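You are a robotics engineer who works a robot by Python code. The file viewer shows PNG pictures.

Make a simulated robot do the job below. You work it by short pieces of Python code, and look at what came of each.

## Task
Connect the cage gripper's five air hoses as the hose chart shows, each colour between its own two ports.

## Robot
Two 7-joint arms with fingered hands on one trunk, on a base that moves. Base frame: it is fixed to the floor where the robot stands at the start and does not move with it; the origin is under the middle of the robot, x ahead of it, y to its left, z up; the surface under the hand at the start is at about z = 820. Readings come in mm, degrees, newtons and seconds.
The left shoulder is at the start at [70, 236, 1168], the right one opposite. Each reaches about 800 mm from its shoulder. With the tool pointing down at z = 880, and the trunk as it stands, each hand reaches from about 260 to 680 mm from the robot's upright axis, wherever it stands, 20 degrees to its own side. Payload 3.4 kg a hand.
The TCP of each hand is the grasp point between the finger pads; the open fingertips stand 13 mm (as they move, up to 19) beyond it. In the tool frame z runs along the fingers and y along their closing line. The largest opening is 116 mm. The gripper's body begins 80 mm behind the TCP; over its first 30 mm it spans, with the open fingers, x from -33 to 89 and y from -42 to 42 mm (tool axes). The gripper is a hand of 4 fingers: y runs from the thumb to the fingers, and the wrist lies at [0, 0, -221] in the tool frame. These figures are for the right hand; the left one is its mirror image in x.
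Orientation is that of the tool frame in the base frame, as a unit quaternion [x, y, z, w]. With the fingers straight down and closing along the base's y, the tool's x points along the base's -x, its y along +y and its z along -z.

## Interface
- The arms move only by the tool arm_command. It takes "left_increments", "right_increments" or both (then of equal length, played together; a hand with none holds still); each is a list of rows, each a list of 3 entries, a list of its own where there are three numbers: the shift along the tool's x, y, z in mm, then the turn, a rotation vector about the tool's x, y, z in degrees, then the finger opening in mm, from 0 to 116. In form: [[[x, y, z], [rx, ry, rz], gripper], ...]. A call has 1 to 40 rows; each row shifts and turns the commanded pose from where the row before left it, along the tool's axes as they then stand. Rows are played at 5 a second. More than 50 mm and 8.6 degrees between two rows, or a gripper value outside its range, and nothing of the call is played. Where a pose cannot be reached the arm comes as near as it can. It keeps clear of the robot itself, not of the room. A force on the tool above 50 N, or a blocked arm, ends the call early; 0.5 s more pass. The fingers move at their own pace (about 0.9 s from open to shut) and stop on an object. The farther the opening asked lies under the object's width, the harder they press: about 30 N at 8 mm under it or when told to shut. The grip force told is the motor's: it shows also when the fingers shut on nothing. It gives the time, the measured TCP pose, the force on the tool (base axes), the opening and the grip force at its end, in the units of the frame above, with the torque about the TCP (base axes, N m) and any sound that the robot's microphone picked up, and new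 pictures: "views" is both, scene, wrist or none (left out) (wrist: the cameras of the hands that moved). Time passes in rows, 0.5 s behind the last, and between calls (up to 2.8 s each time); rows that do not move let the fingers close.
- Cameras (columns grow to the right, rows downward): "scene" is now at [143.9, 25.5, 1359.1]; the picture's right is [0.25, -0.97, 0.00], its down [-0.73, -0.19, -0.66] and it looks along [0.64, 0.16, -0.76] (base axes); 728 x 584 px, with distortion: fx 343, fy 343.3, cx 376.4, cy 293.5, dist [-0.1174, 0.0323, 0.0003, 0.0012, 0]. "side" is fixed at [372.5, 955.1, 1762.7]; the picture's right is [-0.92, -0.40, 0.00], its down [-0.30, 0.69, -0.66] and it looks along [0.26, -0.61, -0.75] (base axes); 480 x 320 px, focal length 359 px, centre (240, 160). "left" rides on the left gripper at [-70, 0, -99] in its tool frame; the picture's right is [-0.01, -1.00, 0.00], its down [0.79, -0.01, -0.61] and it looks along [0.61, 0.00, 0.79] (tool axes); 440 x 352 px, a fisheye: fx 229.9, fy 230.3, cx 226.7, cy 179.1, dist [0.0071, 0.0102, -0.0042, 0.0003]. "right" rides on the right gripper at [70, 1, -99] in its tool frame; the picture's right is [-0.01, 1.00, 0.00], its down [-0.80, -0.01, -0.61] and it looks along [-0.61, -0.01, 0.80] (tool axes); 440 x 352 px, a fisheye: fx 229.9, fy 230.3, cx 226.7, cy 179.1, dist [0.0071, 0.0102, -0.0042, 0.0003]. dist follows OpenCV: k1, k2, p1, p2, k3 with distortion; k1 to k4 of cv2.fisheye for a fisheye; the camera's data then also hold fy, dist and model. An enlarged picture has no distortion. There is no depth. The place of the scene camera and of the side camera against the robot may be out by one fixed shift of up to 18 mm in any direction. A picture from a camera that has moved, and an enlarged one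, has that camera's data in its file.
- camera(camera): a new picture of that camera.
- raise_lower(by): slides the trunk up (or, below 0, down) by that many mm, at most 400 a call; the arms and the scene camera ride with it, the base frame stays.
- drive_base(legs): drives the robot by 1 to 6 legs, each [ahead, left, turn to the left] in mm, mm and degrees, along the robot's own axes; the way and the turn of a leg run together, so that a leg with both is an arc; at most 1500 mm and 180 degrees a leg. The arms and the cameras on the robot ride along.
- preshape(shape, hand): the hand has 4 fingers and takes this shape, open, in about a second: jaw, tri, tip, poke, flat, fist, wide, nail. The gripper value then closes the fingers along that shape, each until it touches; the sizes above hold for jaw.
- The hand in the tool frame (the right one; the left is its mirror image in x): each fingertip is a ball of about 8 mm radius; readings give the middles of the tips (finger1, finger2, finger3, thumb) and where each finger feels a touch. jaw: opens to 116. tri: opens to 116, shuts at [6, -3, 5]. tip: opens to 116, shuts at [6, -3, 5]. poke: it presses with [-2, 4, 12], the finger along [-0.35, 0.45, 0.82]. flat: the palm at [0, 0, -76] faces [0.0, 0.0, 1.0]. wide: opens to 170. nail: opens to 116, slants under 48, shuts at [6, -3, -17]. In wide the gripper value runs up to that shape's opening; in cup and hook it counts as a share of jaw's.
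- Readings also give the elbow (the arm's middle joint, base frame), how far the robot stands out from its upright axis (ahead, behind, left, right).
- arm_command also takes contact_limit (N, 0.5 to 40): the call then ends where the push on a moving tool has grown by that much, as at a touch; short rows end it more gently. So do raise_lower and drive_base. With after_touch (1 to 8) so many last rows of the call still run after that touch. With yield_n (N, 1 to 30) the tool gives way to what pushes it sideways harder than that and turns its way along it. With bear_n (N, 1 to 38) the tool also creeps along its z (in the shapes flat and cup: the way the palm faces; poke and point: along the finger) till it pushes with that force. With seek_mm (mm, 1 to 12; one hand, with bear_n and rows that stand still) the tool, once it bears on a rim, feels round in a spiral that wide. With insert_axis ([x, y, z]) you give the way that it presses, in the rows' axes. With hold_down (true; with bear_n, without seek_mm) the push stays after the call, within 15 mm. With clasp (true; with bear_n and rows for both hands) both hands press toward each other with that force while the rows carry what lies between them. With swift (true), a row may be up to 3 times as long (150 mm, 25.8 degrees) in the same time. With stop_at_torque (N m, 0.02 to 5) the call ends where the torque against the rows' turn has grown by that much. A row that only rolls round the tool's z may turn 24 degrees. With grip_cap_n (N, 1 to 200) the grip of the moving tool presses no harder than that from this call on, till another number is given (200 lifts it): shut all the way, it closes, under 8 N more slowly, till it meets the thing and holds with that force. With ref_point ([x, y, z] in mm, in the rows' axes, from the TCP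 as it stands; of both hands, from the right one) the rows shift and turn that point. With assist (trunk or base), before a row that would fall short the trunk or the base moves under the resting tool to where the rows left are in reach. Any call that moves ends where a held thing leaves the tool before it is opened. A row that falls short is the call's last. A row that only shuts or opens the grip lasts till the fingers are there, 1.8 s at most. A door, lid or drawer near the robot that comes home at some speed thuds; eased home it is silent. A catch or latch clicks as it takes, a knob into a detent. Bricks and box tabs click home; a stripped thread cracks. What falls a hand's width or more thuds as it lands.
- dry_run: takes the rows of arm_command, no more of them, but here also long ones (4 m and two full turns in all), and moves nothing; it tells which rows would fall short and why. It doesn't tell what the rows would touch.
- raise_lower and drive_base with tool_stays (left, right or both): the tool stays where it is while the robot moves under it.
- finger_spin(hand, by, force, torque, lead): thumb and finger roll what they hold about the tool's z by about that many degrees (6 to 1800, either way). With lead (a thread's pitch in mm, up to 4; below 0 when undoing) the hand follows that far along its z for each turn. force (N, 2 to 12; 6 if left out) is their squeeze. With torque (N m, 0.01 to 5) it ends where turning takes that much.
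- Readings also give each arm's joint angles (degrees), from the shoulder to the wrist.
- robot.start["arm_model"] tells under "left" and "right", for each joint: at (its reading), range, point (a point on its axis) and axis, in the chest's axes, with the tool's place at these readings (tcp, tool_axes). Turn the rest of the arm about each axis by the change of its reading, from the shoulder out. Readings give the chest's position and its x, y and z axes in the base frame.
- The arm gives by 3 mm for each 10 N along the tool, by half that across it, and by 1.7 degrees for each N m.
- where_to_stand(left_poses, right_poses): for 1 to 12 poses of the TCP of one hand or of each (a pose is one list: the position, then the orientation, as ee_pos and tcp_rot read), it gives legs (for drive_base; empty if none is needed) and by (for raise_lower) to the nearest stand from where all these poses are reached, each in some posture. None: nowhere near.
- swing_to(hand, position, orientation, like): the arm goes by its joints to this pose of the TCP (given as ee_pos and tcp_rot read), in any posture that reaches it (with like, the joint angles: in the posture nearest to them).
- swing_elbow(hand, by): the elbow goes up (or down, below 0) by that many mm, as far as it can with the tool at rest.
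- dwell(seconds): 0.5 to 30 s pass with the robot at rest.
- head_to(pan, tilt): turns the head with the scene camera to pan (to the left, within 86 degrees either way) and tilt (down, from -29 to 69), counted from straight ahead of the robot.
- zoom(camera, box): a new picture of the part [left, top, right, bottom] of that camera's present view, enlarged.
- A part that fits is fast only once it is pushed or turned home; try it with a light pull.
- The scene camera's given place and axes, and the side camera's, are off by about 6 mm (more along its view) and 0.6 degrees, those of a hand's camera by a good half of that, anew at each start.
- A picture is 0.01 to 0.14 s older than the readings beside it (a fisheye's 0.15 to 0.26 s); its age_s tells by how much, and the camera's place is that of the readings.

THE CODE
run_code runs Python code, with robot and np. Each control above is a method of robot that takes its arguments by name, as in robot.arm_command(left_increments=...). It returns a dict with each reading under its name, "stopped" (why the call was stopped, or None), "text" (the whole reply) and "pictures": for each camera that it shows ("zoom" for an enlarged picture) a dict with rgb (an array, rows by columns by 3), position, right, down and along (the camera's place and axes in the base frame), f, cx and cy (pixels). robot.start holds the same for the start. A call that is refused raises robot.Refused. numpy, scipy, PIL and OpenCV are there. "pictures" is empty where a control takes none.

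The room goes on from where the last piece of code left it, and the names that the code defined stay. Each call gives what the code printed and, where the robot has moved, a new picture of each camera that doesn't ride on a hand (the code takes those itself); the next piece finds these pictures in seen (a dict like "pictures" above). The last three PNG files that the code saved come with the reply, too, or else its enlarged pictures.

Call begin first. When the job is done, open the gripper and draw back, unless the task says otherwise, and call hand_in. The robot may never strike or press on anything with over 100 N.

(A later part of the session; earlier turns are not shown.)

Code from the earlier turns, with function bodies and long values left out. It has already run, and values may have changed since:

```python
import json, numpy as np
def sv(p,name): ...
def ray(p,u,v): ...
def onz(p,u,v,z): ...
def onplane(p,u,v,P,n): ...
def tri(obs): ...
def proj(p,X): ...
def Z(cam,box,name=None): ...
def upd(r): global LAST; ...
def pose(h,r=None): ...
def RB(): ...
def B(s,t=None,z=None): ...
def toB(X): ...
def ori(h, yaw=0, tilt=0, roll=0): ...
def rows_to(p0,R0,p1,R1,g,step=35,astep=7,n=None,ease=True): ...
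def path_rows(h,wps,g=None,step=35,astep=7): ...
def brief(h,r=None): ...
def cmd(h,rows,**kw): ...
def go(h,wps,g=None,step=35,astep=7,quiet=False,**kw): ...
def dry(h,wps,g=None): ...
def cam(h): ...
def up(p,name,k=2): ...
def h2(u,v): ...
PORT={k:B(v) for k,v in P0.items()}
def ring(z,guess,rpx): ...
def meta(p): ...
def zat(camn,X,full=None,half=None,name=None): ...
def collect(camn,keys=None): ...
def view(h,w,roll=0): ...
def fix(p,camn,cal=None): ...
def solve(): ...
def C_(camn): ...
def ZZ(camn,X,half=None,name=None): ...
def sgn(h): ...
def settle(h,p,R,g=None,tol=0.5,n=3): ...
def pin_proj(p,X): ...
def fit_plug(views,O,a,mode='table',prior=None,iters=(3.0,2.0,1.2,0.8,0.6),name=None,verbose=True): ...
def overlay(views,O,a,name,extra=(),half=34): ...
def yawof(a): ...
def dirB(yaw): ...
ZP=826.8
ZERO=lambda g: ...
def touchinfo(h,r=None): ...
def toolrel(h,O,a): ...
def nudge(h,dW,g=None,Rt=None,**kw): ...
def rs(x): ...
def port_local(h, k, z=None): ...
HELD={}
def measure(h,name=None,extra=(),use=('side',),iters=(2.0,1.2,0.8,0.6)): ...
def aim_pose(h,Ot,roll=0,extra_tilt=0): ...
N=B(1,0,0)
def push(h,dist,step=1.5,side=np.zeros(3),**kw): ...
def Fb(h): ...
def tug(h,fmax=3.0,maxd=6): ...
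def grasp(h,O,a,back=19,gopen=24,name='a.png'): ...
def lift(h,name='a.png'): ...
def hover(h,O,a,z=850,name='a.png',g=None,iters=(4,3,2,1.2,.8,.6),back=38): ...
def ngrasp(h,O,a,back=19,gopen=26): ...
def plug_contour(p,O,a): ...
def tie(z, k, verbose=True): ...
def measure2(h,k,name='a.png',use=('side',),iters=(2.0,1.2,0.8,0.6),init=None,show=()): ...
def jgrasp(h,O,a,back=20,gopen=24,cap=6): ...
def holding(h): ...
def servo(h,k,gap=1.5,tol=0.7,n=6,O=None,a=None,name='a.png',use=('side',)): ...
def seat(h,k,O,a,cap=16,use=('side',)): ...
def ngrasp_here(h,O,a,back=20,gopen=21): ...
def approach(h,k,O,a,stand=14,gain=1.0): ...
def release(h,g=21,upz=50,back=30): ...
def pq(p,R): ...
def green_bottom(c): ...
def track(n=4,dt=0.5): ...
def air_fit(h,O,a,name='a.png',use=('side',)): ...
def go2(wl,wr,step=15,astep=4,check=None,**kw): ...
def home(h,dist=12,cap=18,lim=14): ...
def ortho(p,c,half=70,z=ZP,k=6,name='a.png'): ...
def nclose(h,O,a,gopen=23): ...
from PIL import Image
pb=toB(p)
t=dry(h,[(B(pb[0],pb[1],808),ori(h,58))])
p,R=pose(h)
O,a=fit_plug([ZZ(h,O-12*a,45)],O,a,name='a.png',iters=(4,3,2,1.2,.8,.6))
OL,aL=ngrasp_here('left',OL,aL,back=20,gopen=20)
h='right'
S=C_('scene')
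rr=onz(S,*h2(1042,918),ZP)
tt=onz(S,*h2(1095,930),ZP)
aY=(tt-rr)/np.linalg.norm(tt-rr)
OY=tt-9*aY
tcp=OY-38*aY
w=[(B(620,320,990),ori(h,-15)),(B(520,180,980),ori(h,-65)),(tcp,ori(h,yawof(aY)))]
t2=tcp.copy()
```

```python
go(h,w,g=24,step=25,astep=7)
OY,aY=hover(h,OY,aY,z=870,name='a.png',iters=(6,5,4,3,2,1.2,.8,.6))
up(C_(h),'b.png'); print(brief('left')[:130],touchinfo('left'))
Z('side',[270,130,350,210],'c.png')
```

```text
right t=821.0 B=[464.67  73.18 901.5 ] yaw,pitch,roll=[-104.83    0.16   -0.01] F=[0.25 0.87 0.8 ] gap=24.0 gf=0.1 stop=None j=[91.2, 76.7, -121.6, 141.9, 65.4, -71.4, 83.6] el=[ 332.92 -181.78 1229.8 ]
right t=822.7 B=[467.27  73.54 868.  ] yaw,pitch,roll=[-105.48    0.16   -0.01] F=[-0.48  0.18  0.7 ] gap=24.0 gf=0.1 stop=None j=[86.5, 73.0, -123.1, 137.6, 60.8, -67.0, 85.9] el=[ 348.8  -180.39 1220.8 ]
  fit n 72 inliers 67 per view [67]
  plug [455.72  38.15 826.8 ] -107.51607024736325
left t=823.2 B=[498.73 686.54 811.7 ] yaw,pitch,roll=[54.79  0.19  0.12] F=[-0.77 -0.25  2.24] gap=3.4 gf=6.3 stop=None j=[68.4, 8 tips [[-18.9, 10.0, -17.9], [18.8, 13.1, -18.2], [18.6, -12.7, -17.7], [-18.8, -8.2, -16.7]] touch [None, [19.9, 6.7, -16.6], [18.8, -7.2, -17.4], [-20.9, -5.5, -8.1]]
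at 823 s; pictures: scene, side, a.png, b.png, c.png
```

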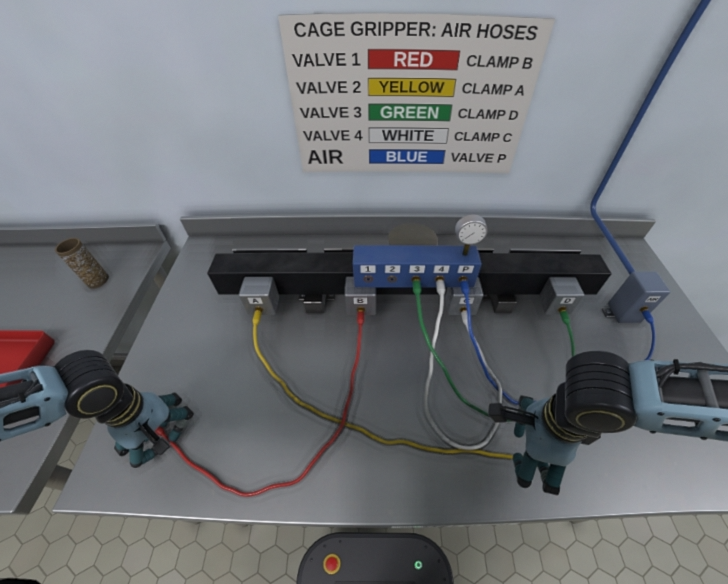

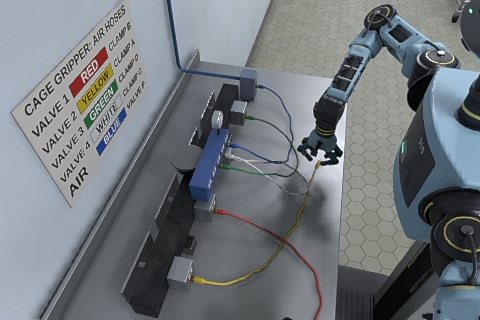

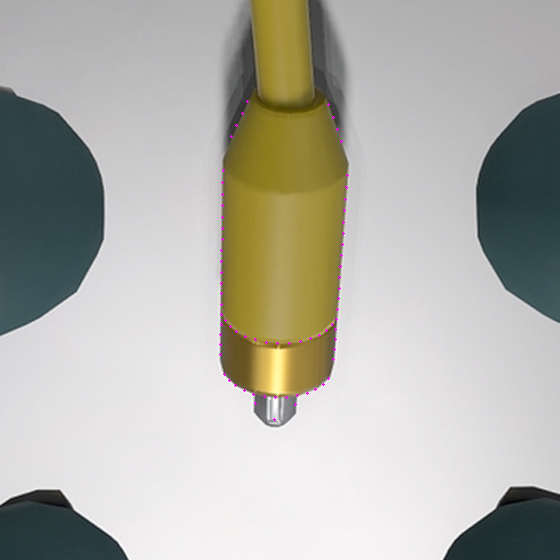

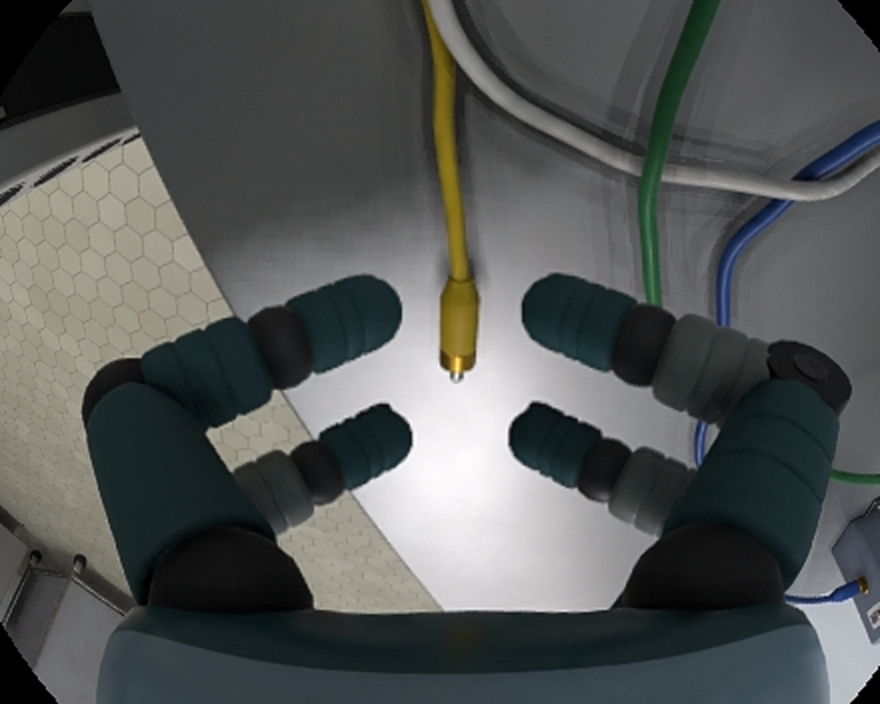

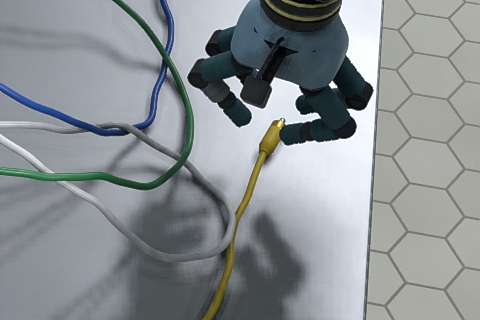

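```python
OY,aY=ngrasp(h,OY,aY,back=20,gopen=22)
lift(h,'b.png'); print(HELD[h],holding(h))
p1,R1=aim_pose(h,PORT['2']-N*38,roll=-13); print(toB(p1))
w=[(B(445,100,850),ori(h,-102)),(B(455,170,905),ori(h,-85)),(B(520,255,960),ori(h,-50)),(B(600,290,965),ori(h,-18,0,-8)),(p1,R1)]
print(dry(h,w+[aim_pose(h,PORT['2'],roll=-13)]))
```

```text
fit n 69 inliers 40 per view [40]
  rel [-36.25  -1.14  -9.11] [-1. -0. -0.]
  fit n 70 inliers 64 per view [64]
  rel [-37.49   0.39  -8.6 ] [-1.  0. -0.]
  right t=827.0 B=[467.1  76.  811.7] yaw,pitch,roll=[-107.76    0.17    0.15] F=[ 0.01  0.17 -0.06] gap=22.4 gf=0.0 stop=None 
   tips [[18.9, 19.0, -18.5], [-19.3, 18.8, -18.3], [-19.4, -18.8, -18.2], [18.8, -18.1, -17.0]] touch None
   5.9 tips [[19.7, 9.3, -16.8], [-18.8, 12.0, -17.7], [-19.0, -12.8, -17.6], [19.3, -8.4, -16.8]] touch [None, [-17.9, 6.9, -15.7], [-19.3, -7.1, -16.7], [17.5, -5.0, -7.9]]
  right t=830.7 B=[467.18  76.5  811.5 ] yaw,pitch,roll=[-107.76    0.17    0.15] F=[ 0.18 -1.12  3.59] gap=3.4 gf=6.0 stop=Non
   tips [[19.7, 9.3, -16.8], [-18.8, 12.0, -17.7], [-19.0, -12.8, -17.6], [19.3, -8.4, -16.8]] touch [None, [-18.0, 7.2, -15.1], [-19.0, -6.7, -16.9], [16.6, -5.1, -7.2]]
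  lifted 5.9 tips [[19.7, 9.3, -16.8], [-18.8, 12.0, -17.7], [-19.0, -12.8, -17.6], [19.3, -8.4, -16.8]] touch [None, [-17.4, 7.4, -16.6], [-19.0, -6.6, -16.9], None]
  fit n 50 inliers 48 per view [48]
  held (array([-37.74,  -1.16, -13.91]), array([-1.  , -0.04,  0.04])) O [454.45  40.   849.15] a [-0.35 -0.94 -0.04]
(array([-37.74,  -1.16, -13.91]), array([-1.  , -0.04,  0.04])) True
[677.17 277.88 939.49]
every row is in reach
right fingertips at the last pose, as now bent (base frame): [[635.0, 405.0, 956.0], [671.0, 417.0, 957.0], [676.0, 393.0, 962.0], [638.0, 389.0, 959.0]]
at 832 s; pictures: scene, side, b.png
```

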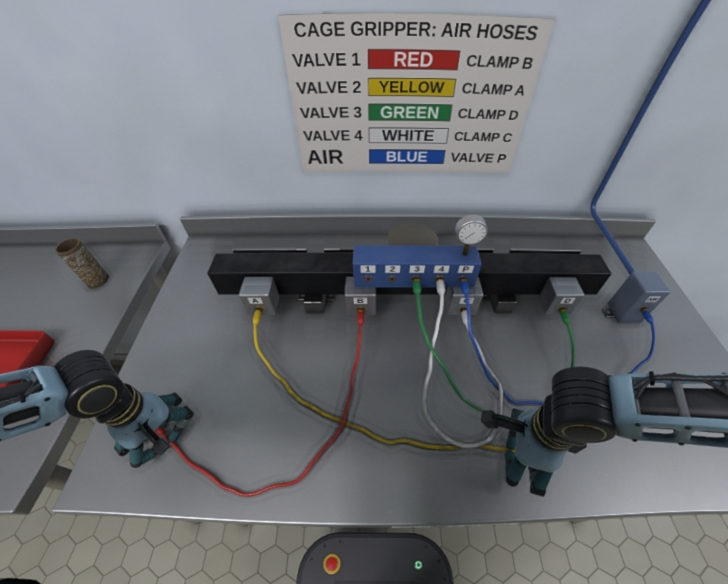

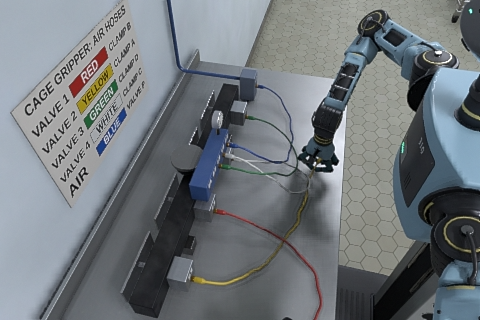

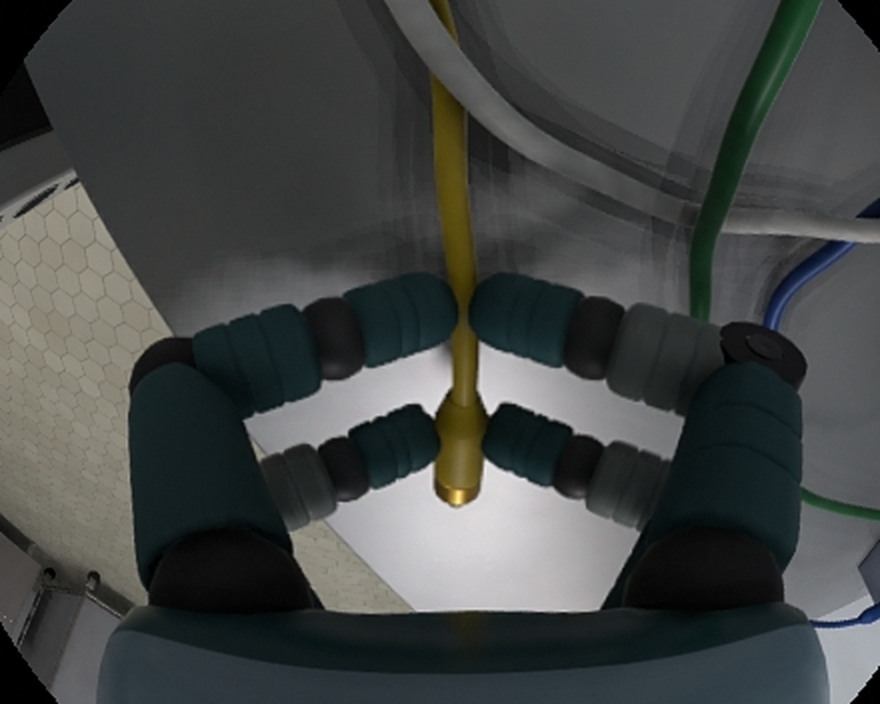

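```python
w0=[(B(428,92,834),ori(h,-98))]
t=dry(h,w0); print(t[:200]); assert 'every row' in t
go(h,w0,step=10,astep=3); print(touchinfo(h))
up(C_(h),'b.png')
```

```text
every row is in reach
right fingertips at the last pose, as now bent (base frame): [[414.0, 184.0, 852.0], [418.0, 146.0, 853.0], [393.0, 146.0, 853.0], [397.0, 184.0, 852.0]]
right t=833.7 B=[428.43  93.5  835.6 ] yaw,pitch,roll=[-97.95   0.33  -0.16] F=[ 0.33 -0.46  0.4 ] gap=3.4 gf=5.6 stop=None j=[76.6, 69.5, -124.0, 139.4, 48.7, -65.5, 88.2] el=[ 361.77 -169.45 1197.8 ]
tips [[19.7, 9.3, -16.8], [-18.8, 12.0, -17.7], [-19.0, -12.8, -17.6], [19.3, -8.4, -16.8]] touch [None, [-18.1, 8.2, -16.0], [-19.6, -6.7, -16.4], None]
at 834 s; pictures: scene, side, b.png
```

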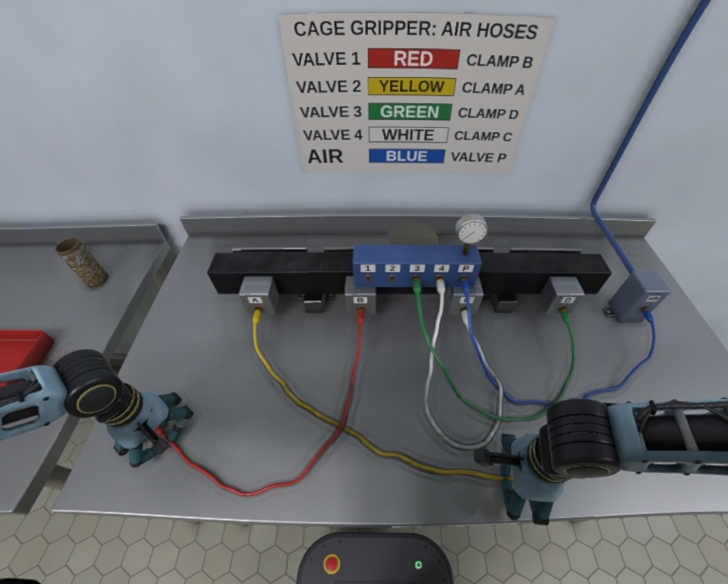

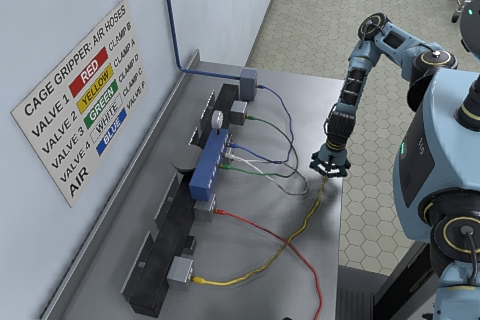

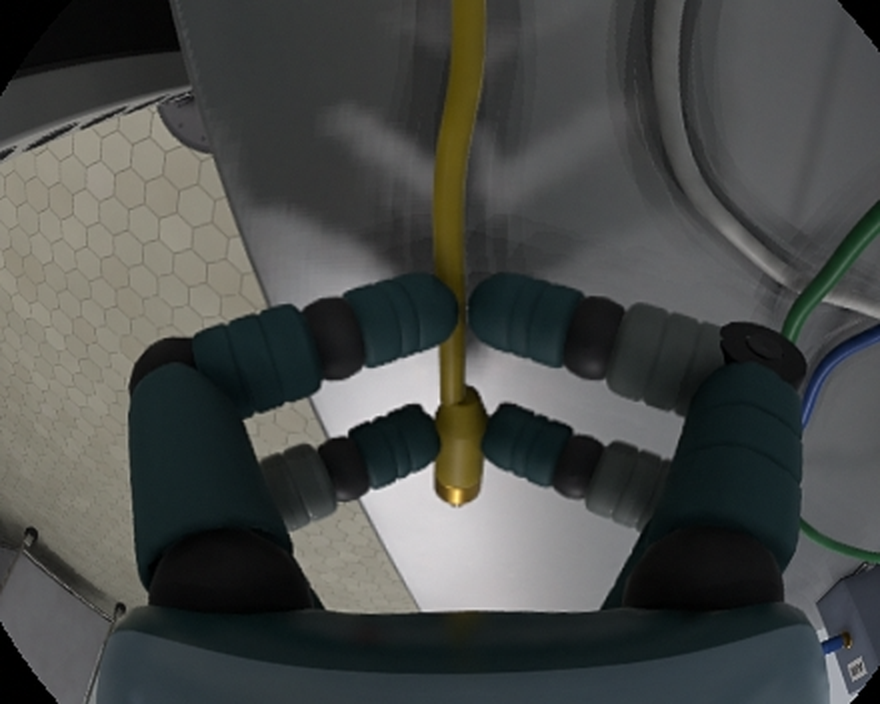

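```python
w=[(B(455,165,885),ori(h,-85)),(B(520,250,955),ori(h,-50))]
t=dry(h,w); assert 'every row' in t,t
go(h,w,step=14,astep=4); print(touchinfo(h),holding(h))
up(C_(h),'b.png')
```

```text
right t=837.5 B=[518.71 251.55 953.4 ] yaw,pitch,roll=[-49.88  -0.11   0.04] F=[ 0.36 -0.27 -0.5 ] gap=3.3 gf=5.9 stop=None j=[89.0, 32.9, -102.7, 123.6, 81.7, -79.5, 51.1] el=[ 494.98  -49.96 1234.  ]
tips [[19.7, 9.3, -16.8], [-18.8, 12.0, -17.7], [-18.5, -12.1, -18.5], [19.3, -8.4, -16.8]] touch [None, [-18.0, 6.9, -15.1], [-19.2, -6.6, -16.1], None] True
at 838 s; pictures: scene, side, b.png
```

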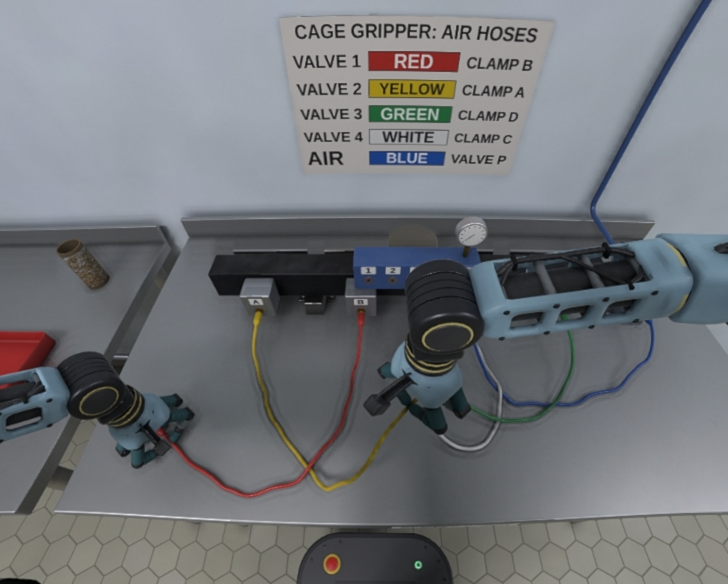

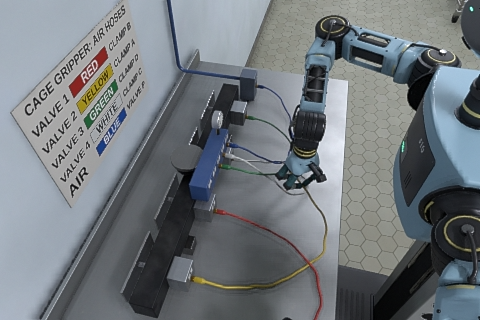

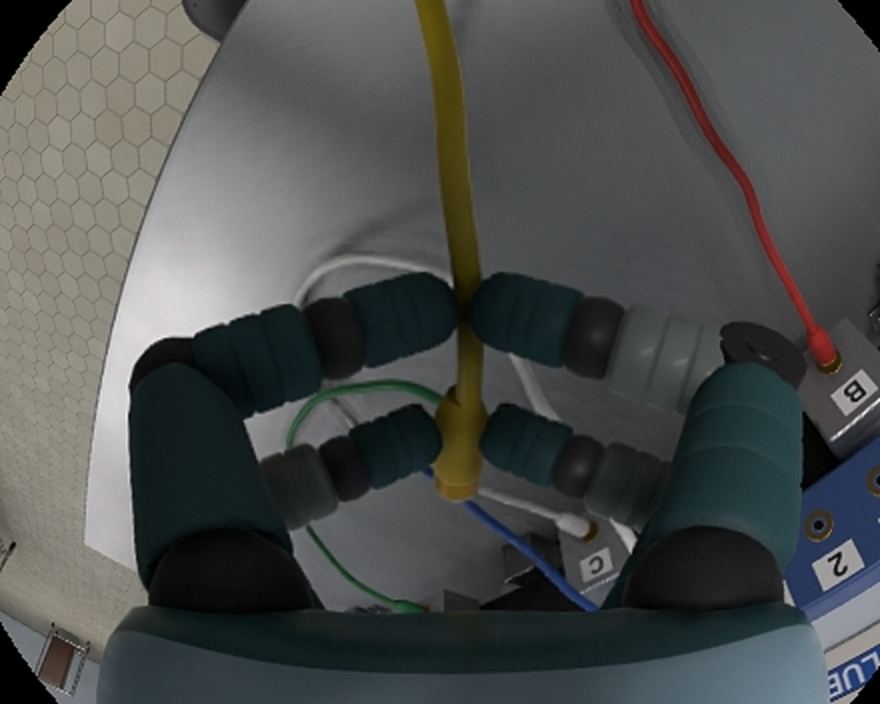

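```python
k='2'
w=[(B(600,288,962),ori(h,-20,0,-8)),(p1,R1)]
t=dry(h,w); assert 'every row' in t,t
go(h,w,step=14,astep=4); upd(robot.dwell(seconds=0.5)); print(touchinfo(h),holding(h))
O,a=measure2(h,k,iters=(3,2,1.2,.8,.6))
up(C_(h),'b.png')
```

```text
right t=841.6 B=[679.75 274.53 940.2 ] yaw,pitch,roll=[  2.55  -1.73 -12.78] F=[-0.15 -0.28 -0.3 ] gap=3.1 gf=5.8 stop=None j=[88.5, 8.4, -104.4, 75.5, 85.1, -86.2, -24.7] el=[ 527.8    61.46 1231.3 ]
tips [[19.7, 9.3, -16.8], [-18.8, 12.0, -17.7], [-18.5, -12.1, -18.5], [19.3, -8.4, -16.8]] touch [None, [-17.7, 6.7, -15.8], [-19.5, -8.0, -15.7], None] True
  ring offset [-1.73 -1.79] inl 60 of 60
  fit n 84 inliers 57 per view [39, 18]
  held (array([-40.46,  -0.74,  -9.54]), array([-0.99, -0.05,  0.11])) a [ 1.   -0.03 -0.07] tip-port [-23.82  -2.58  -2.25]
at 842 s; pictures: scene, side, a.png, b.png
```

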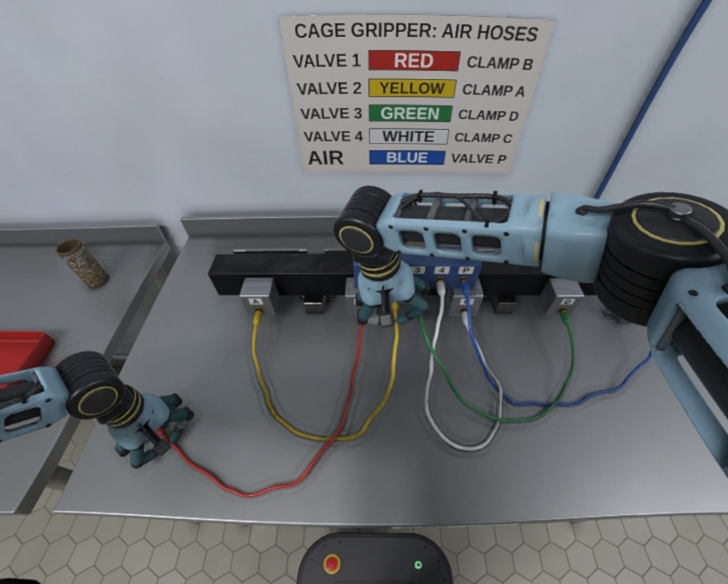

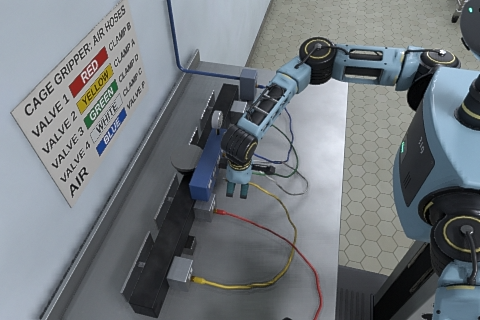

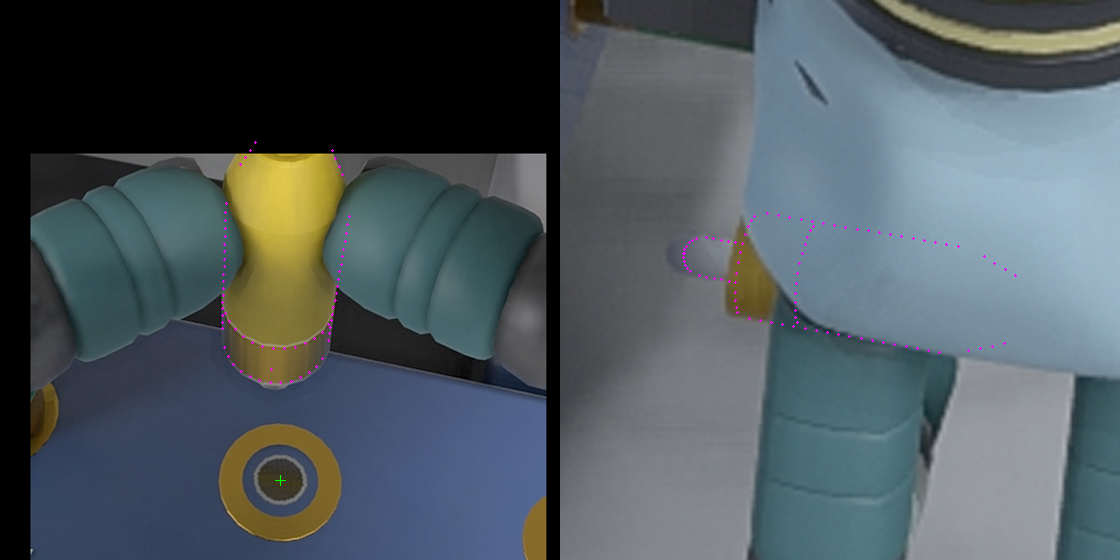

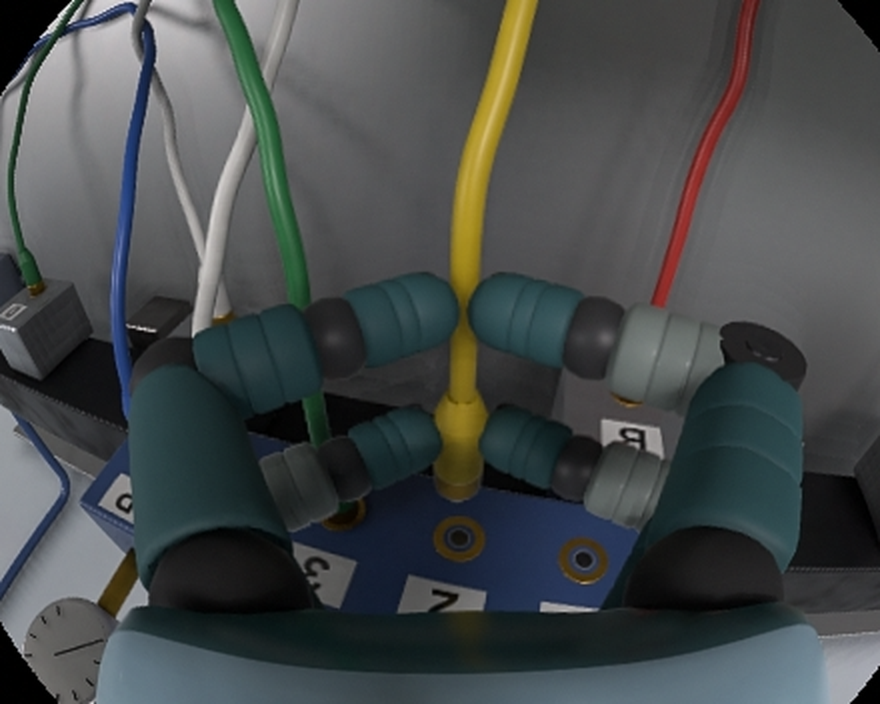

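```python
O,a=measure2(h,k,iters=(2,1.2,.8,.6),init=(1.8,0,-1.0),name='b.png')
approach(h,k,O,a,gain=0,stand=13.5)
O,a,ok=servo(h,k)
print(ok,touchinfo(h))
```

```text
ring offset [-1.73 -1.79] inl 60 of 60
  fit n 88 inliers 55 per view [29, 26]
  held (array([-42.22,  -0.37,  -9.95]), array([-1.  , -0.02, -0.04])) a [1.   0.03 0.07] tip-port [-22.1   -1.47  -0.66]
  stop: None
right t=844.1 B=[694.04 276.71 942.  ] yaw,pitch,roll=[  2.55  -1.73 -12.78] F=[-0.16  0.01 -0.59] gap=3.1 gf=6.2 stop=None j=[88. tips [[19.7, 9.3, -16.8], [-18.8, 12.0, -17.7], [-18.5, -12.1, -18.5], [19.3, -8.4, -16.8]] touch [None, [-17.5, 5.9, -16.0], [-19.0, -7.0, -15.3], None]
  ring offset [-0.77 -1.13] inl 44 of 44
  fit n 89 inliers 67 per view [40, 27]
  held (array([-44.11,   0.28, -10.49]), array([-1.  , -0.03, -0.  ])) a [1.   0.01 0.04] tip-port [-5.76  0.36  0.75]
  ring offset [-1.62 -0.69] inl 41 of 41
  fit n 84 inliers 69 per view [40, 29]
  held (array([-41.88,  -1.16, -12.53]), array([-1.  , -0.03,  0.01])) a [1.   0.01 0.03] tip-port [-2.02  0.72  0.56]
  ring offset [-1.86 -0.18] inl 43 of 43
  fit n 88 inliers 72 per view [42, 30]
  held (array([-42.83,  -0.85, -11.82]), array([-1.  , -0.04,  0.  ])) a [1.   0.01 0.04] tip-port [-2.03 -0.42 -0.03]
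True tips [[19.7, 9.3, -16.8], [-18.8, 12.0, -17.7], [-18.5, -12.1, -18.5], [19.3, -8.4, -16.8]] touch [None, [-17.4, 6.0, -16.3], [-18.4, -7.2, -15.4], None]
at 846 s; pictures: scene, side, b.png, a.png
```

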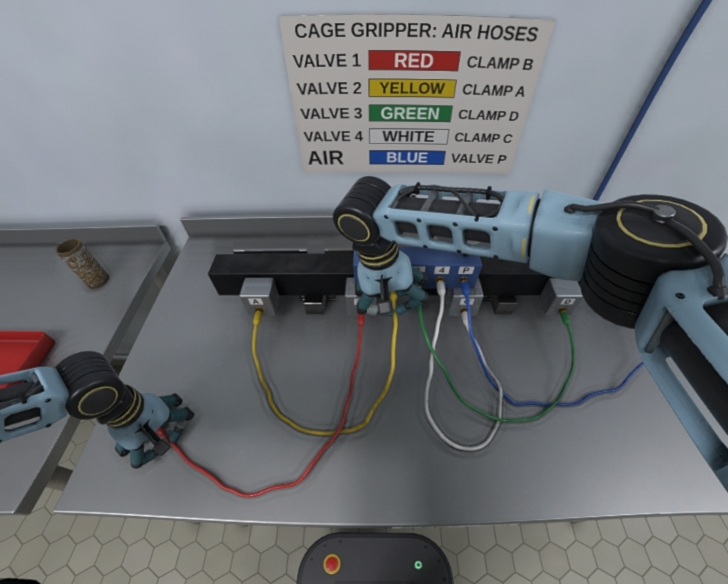

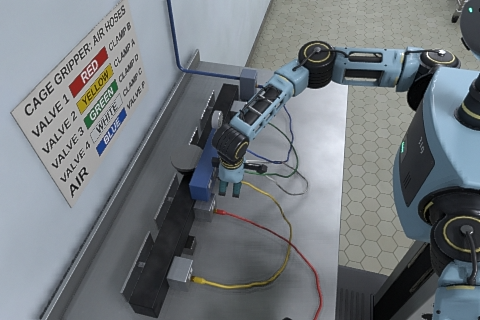

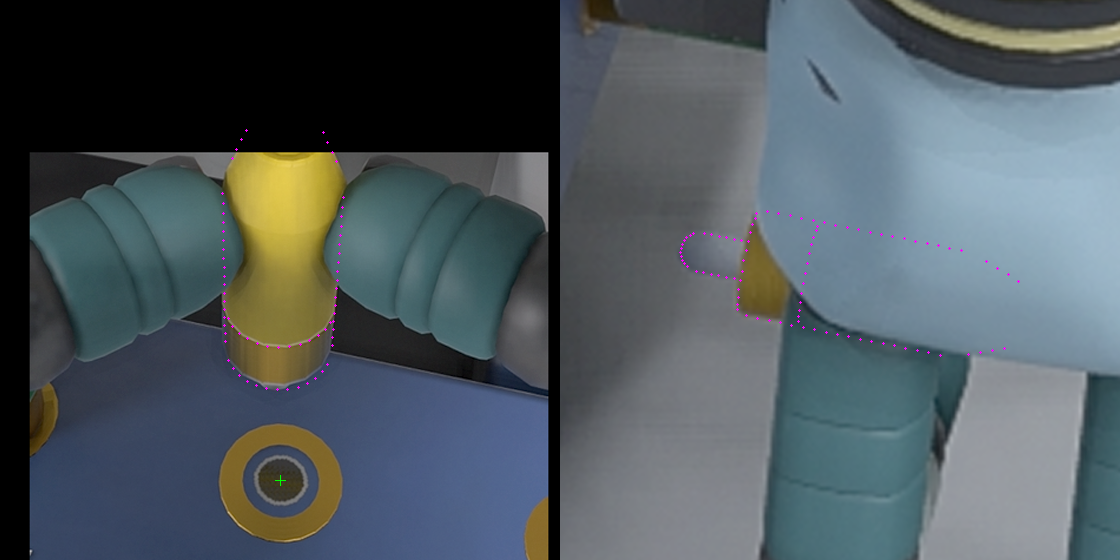

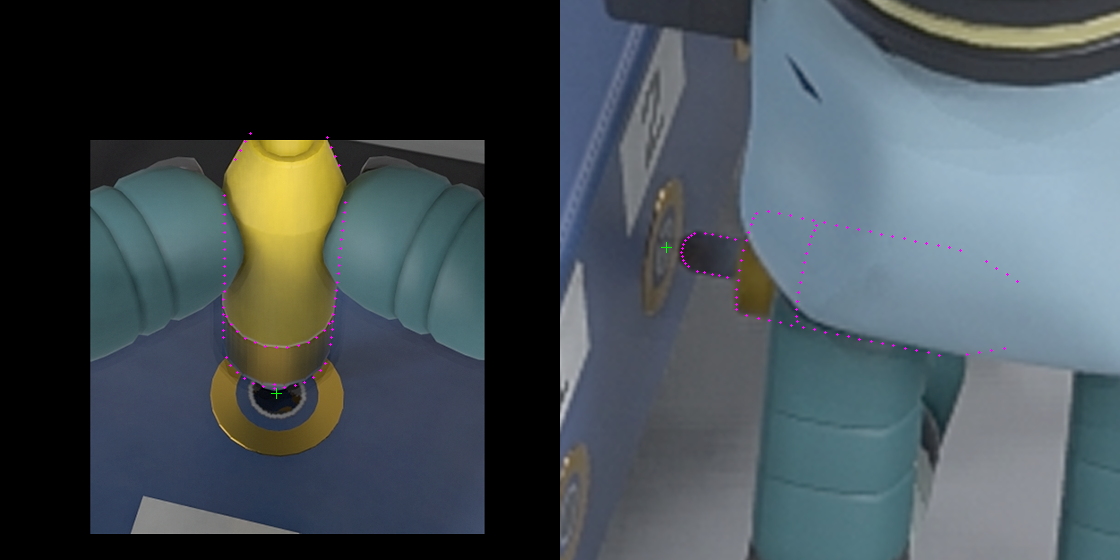

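```python
e=toB(PORT[k]-(O+9.3*a)); p0,_=pose(h)
r=push(h,e[0]+4.5,step=1.2,side=B(0,e[1]*.6,e[2]*.6),contact_limit=3)
depth=toB(pose(h)[0]-p0)[0]-e[0]; print('depth',depth,touchinfo(h),holding(h))
if depth>1.5 and holding(h):
    res=home(h,dist=9-depth+5,cap=16,lim=13); print(res,brief(h)[:130])
Image.fromarray(ZZ('side',PORT[k]-N*12,35)['rgb']).save('b.png'); up(C_(h),'c.png')
```

```text
O now [745.53 279.3  955.1 ] F [-2.96 -0.09  0.1 ] stop 
depth 2.409570288078455 tips [[19.7, 9.3, -16.8], [-18.8, 12.0, -17.7], [-18.5, -12.1, -18.5], [19.3, -8.4, -16.8]] touch [None, [-18.5, 5.6, -16.7], [-19.4, -5.3, -16.0], None] True
  !! heard: snap
  O now [755.11 281.98 953.93] F [-10.76  -0.56   0.7 ] stop 
   snap [-12.53  -0.57   1.09] tips [[19.0, 9.6, -16.6], [-18.6, 11.8, -17.6], [-19.1, -11.8, -18.0], [19.3, -8.4, -16.8]] touch [None, [-17.3, 5.8, -14.6], [-19.1, -7.2, -16.4], None]
snap right t=851.8 B=[712.92 277.88 941.  ] yaw,pitch,roll=[  2.89  -1.53 -13.23] F=[-12.53  -0.57   1.09] gap=2.1 gf=5.0 stop=None j=[
at 852 s; pictures: scene, side, b.png, c.png
```

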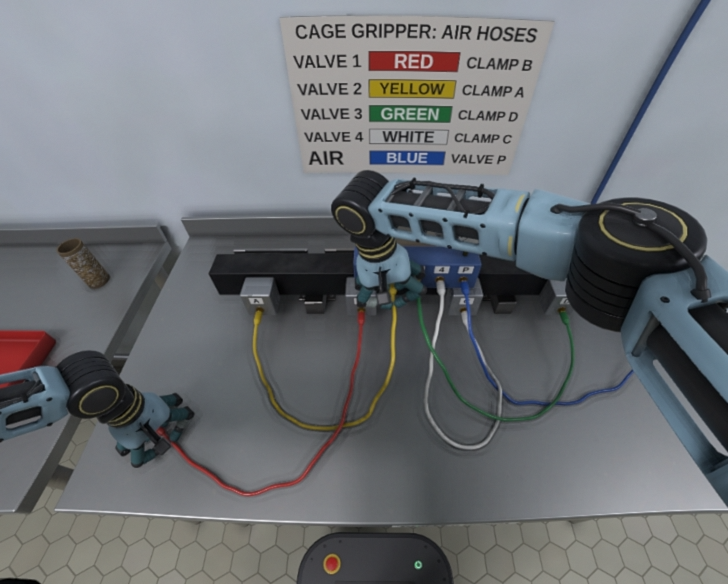

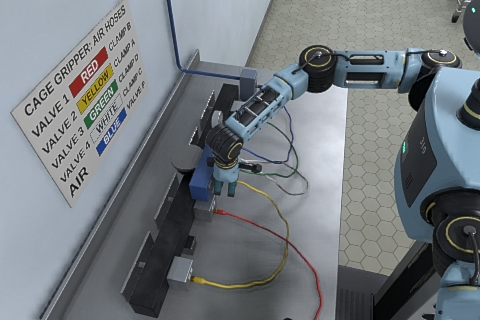

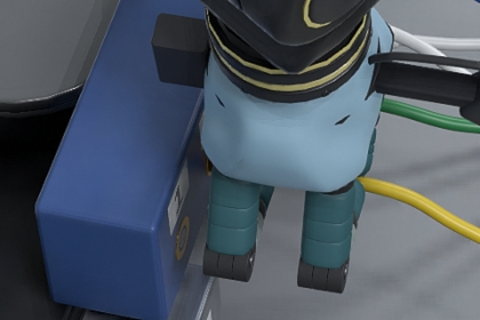

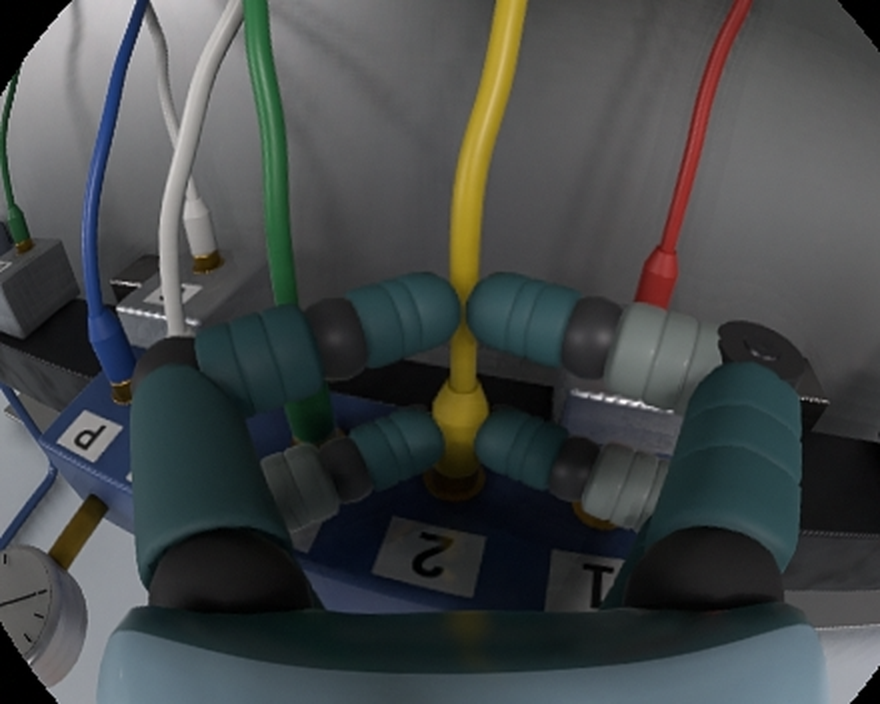

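```python
tug(h,fmax=2.0,maxd=9); print(touchinfo(h))
release(h)
cmd(h,[ZERO(26)],grip_cap_n=200)
Image.fromarray(ZZ('side',PORT[k]-N*15,45)['rgb']).save('b.png'); up(C_(h),'c.png')
w=[(B(610,240,1030),ori(h,0,0,-5)),(B(560,0,1040),ori(h,-20))]
print(dry(h,w))
```

```text
tug [(1.0, -10.5, 712.8), (2.0, -8.3, 712.5), (3.0, -5.3, 712.1), (4.0, -2.6, 711.8), (4.5, -1.2, 711.8), (5.0, -1.5, 711.8), (5.5, 1.0, 709.8), (6.0, 2.1, 709.6)]
tips [[19.0, 9.6, -16.6], [-19.5, 11.2, -18.8], [-19.1, -11.8, -18.0], [19.3, -8.4, -16.8]] touch [None, [-18.7, 5.8, -16.0], [-18.5, -6.8, -16.2], None]
   tips [[19.1, 19.0, -17.9], [-18.6, 18.7, -16.8], [-19.0, -18.6, -17.2], [19.1, -19.0, -18.5]] touch None
right t=863.6 B=[668.07 287.83 988.7 ] yaw,pitch,roll=[  2.75  -1.32 -13.21] F=[ 0.02  0.1  -0.2 ] gap=21.6 gf=0.0 stop=None j=[92.7, 7.7, -100.8, 78.0, 88.4, -92.0, -23.0] el=[ 525.78   66.79 1253.8 ]
every row is in reach
right fingertips at the last pose, as now bent (base frame): [[535.0, 119.0, 1055.0], [573.0, 112.0, 1055.0], [565.0, 71.0, 1055.0], [528.0, 78.0, 1055.0]]
at 864 s; pictures: scene, side, b.png, c.png
```

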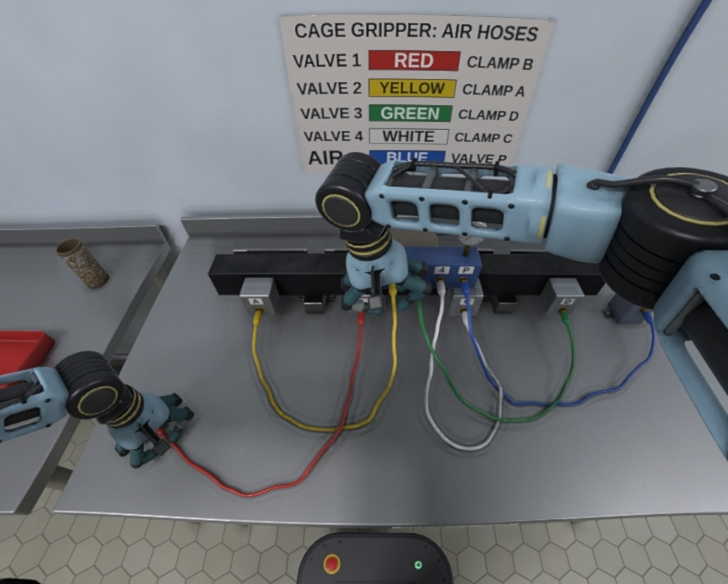

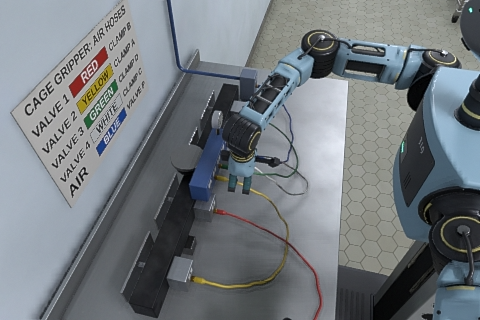

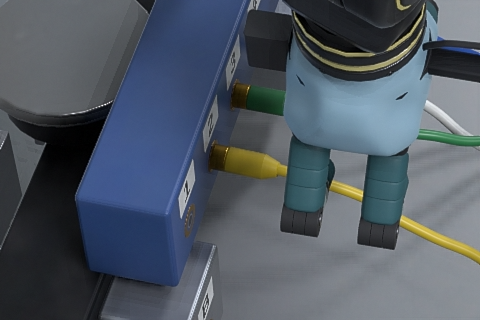

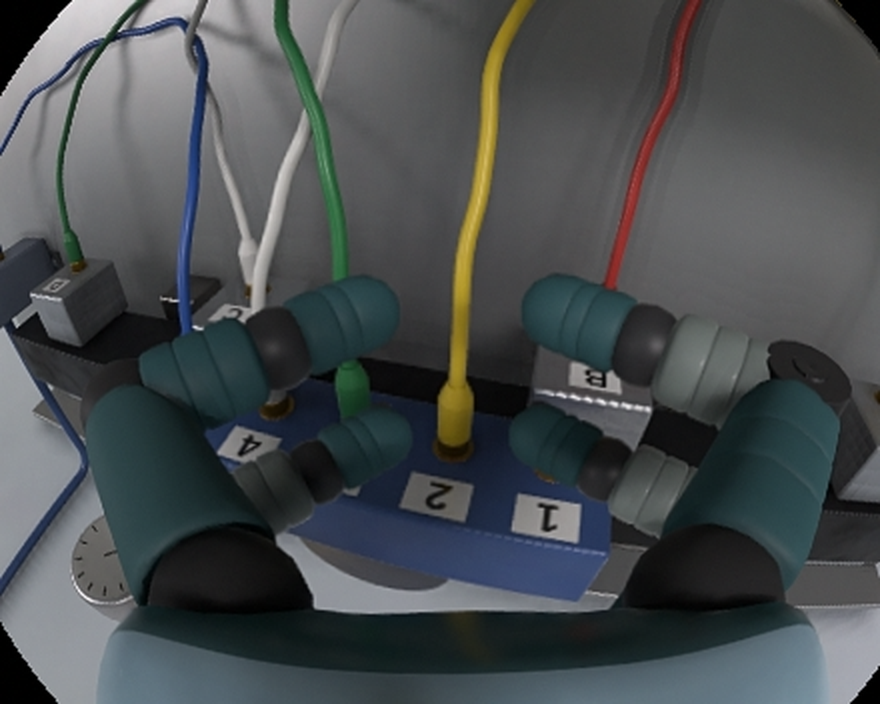

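```python
go('right',w,step=25)
h='left';k='1'
print(touchinfo(h))
r=cmd(h,[ZERO(0)]*3,bear_n=3); print(brief(h)[:130],touchinfo(h))
lift(h,'b.png')
p1,R1=aim_pose(h,PORT[k]-N*36,roll=-13); print(toB(p1))
w=[(B(545,600,885),ori(h,32)),(B(600,480,930),ori(h,8)),(B(640,380,955),ori(h,-3,0,-8)),(p1,R1)]
print(dry(h,w+[aim_pose(h,PORT[k],roll=-13)]))
```

```text
right t=868.2 B=[ 559.18   -0.15 1037.8 ] yaw,pitch,roll=[-20.1    0.13   0.22] F=[-0.44  0.99 -0.3 ] gap=25.3 gf=0.2 stop=None j=[96.4, 81.6, -94.0, 125.2, 92.3, -91.1, -26.7] el=[ 316.91 -188.03 1253.3 ]
tips [[-18.9, 10.0, -17.9], [19.3, 12.9, -17.9], [18.6, -12.7, -17.7], [-18.8, -8.2, -16.7]] touch [None, [19.0, 7.5, -17.3], [18.8, -6.2, -16.4], [-21.1, -4.6, -8.1]]
left t=868.9 B=[497.73 687.22 811.  ] yaw,pitch,roll=[54.79  0.16 -0.04] F=[-0.52  0.34  2.95] gap=3.4 gf=5.9 stop=None j=[63.9, 8 tips [[-18.9, 10.0, -17.9], [19.3, 12.9, -17.9], [18.6, -12.7, -17.7], [-18.8, -8.2, -16.7]] touch [None, [18.6, 6.8, -17.4], [18.8, -7.4, -17.5], [-20.5, -5.8, -7.7]]
  lifted 5.6 tips [[-18.9, 10.0, -17.9], [19.3, 12.9, -17.9], [18.6, -12.7, -17.7], [-18.8, -8.2, -16.7]] touch [None, [19.5, 7.0, -15.9], [19.4, -6.9, -16.3], None]
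  fit n 49 inliers 48 per view [48]
  held (array([ 39.5 ,   0.15, -15.3 ]), array([ 1.  , -0.01,  0.02])) O [522.24 718.82 850.33] a [ 0.57  0.82 -0.03]
[677.33 322.47 938.4 ]
every row is in reach
left fingertips at the last pose, as now bent (base frame): [[630.0, 433.0, 958.0], [667.0, 437.0, 960.0], [663.0, 461.0, 955.0], [627.0, 450.0, 954.0]]
at 871 s; pictures: scene, side, b.png
```

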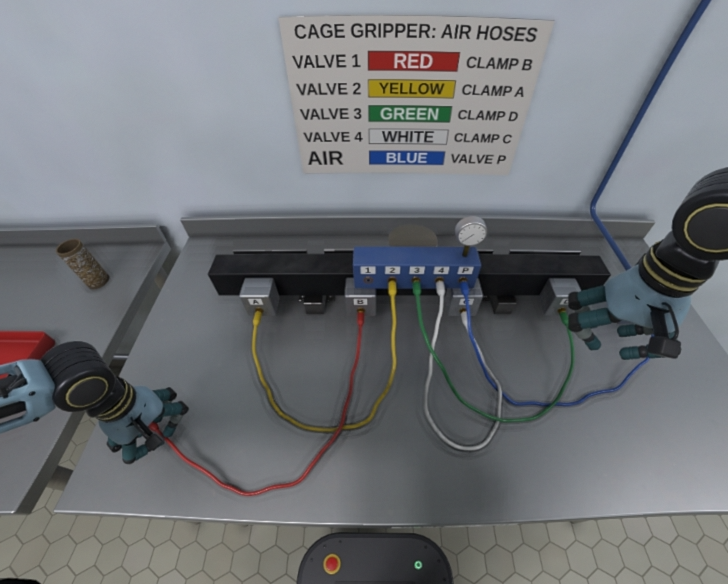

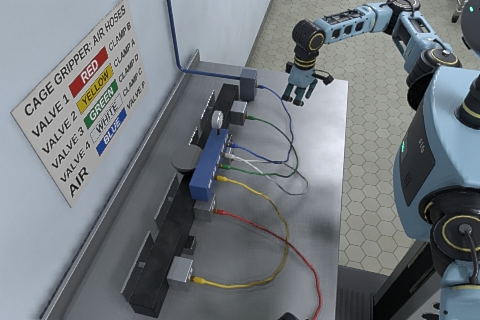

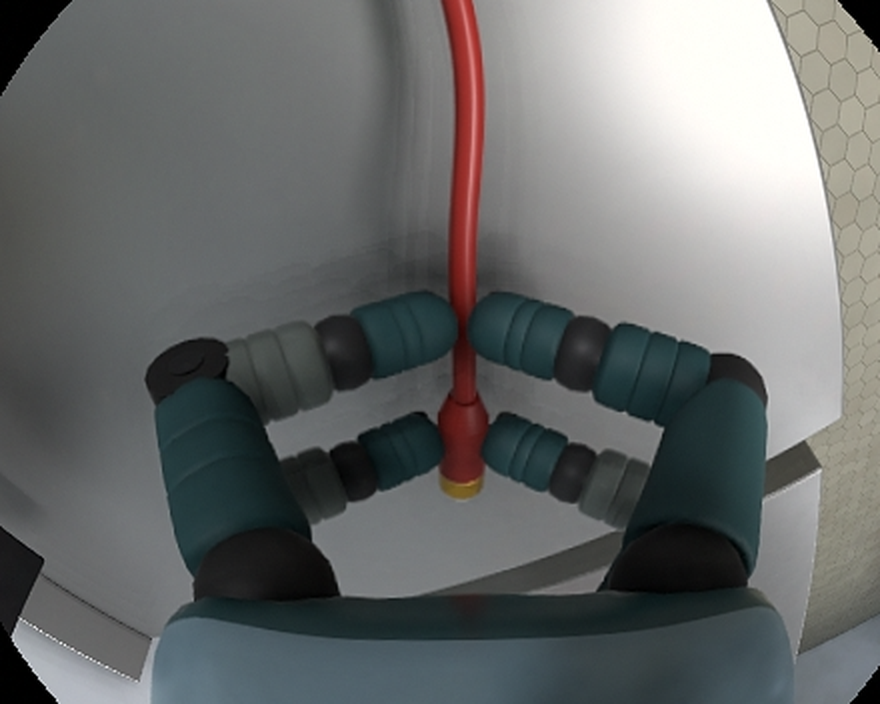

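```python
go(h,w[:2],step=15,astep=4); print(touchinfo(h),holding(h))
up(C_(h),'b.png')
```

```text
left t=874.9 B=[601.14 481.51 930.8 ] yaw,pitch,roll=[8.17 0.21 0.15] F=[ 0.36 -0.27 -0.1 ] gap=3.2 gf=6.2 stop=None j=[80.3, 50.4, -95.3, 114.2, 79.1, -81.0, -16.4] el=[ 448.2   740.83 1206.3 ]
tips [[-18.9, 10.0, -17.9], [19.3, 12.9, -17.9], [19.0, -12.2, -18.2], [-18.8, -8.2, -16.7]] touch [None, [17.8, 7.0, -16.1], [18.6, -6.7, -18.0], None] True
at 875 s; pictures: scene, side, b.png
```

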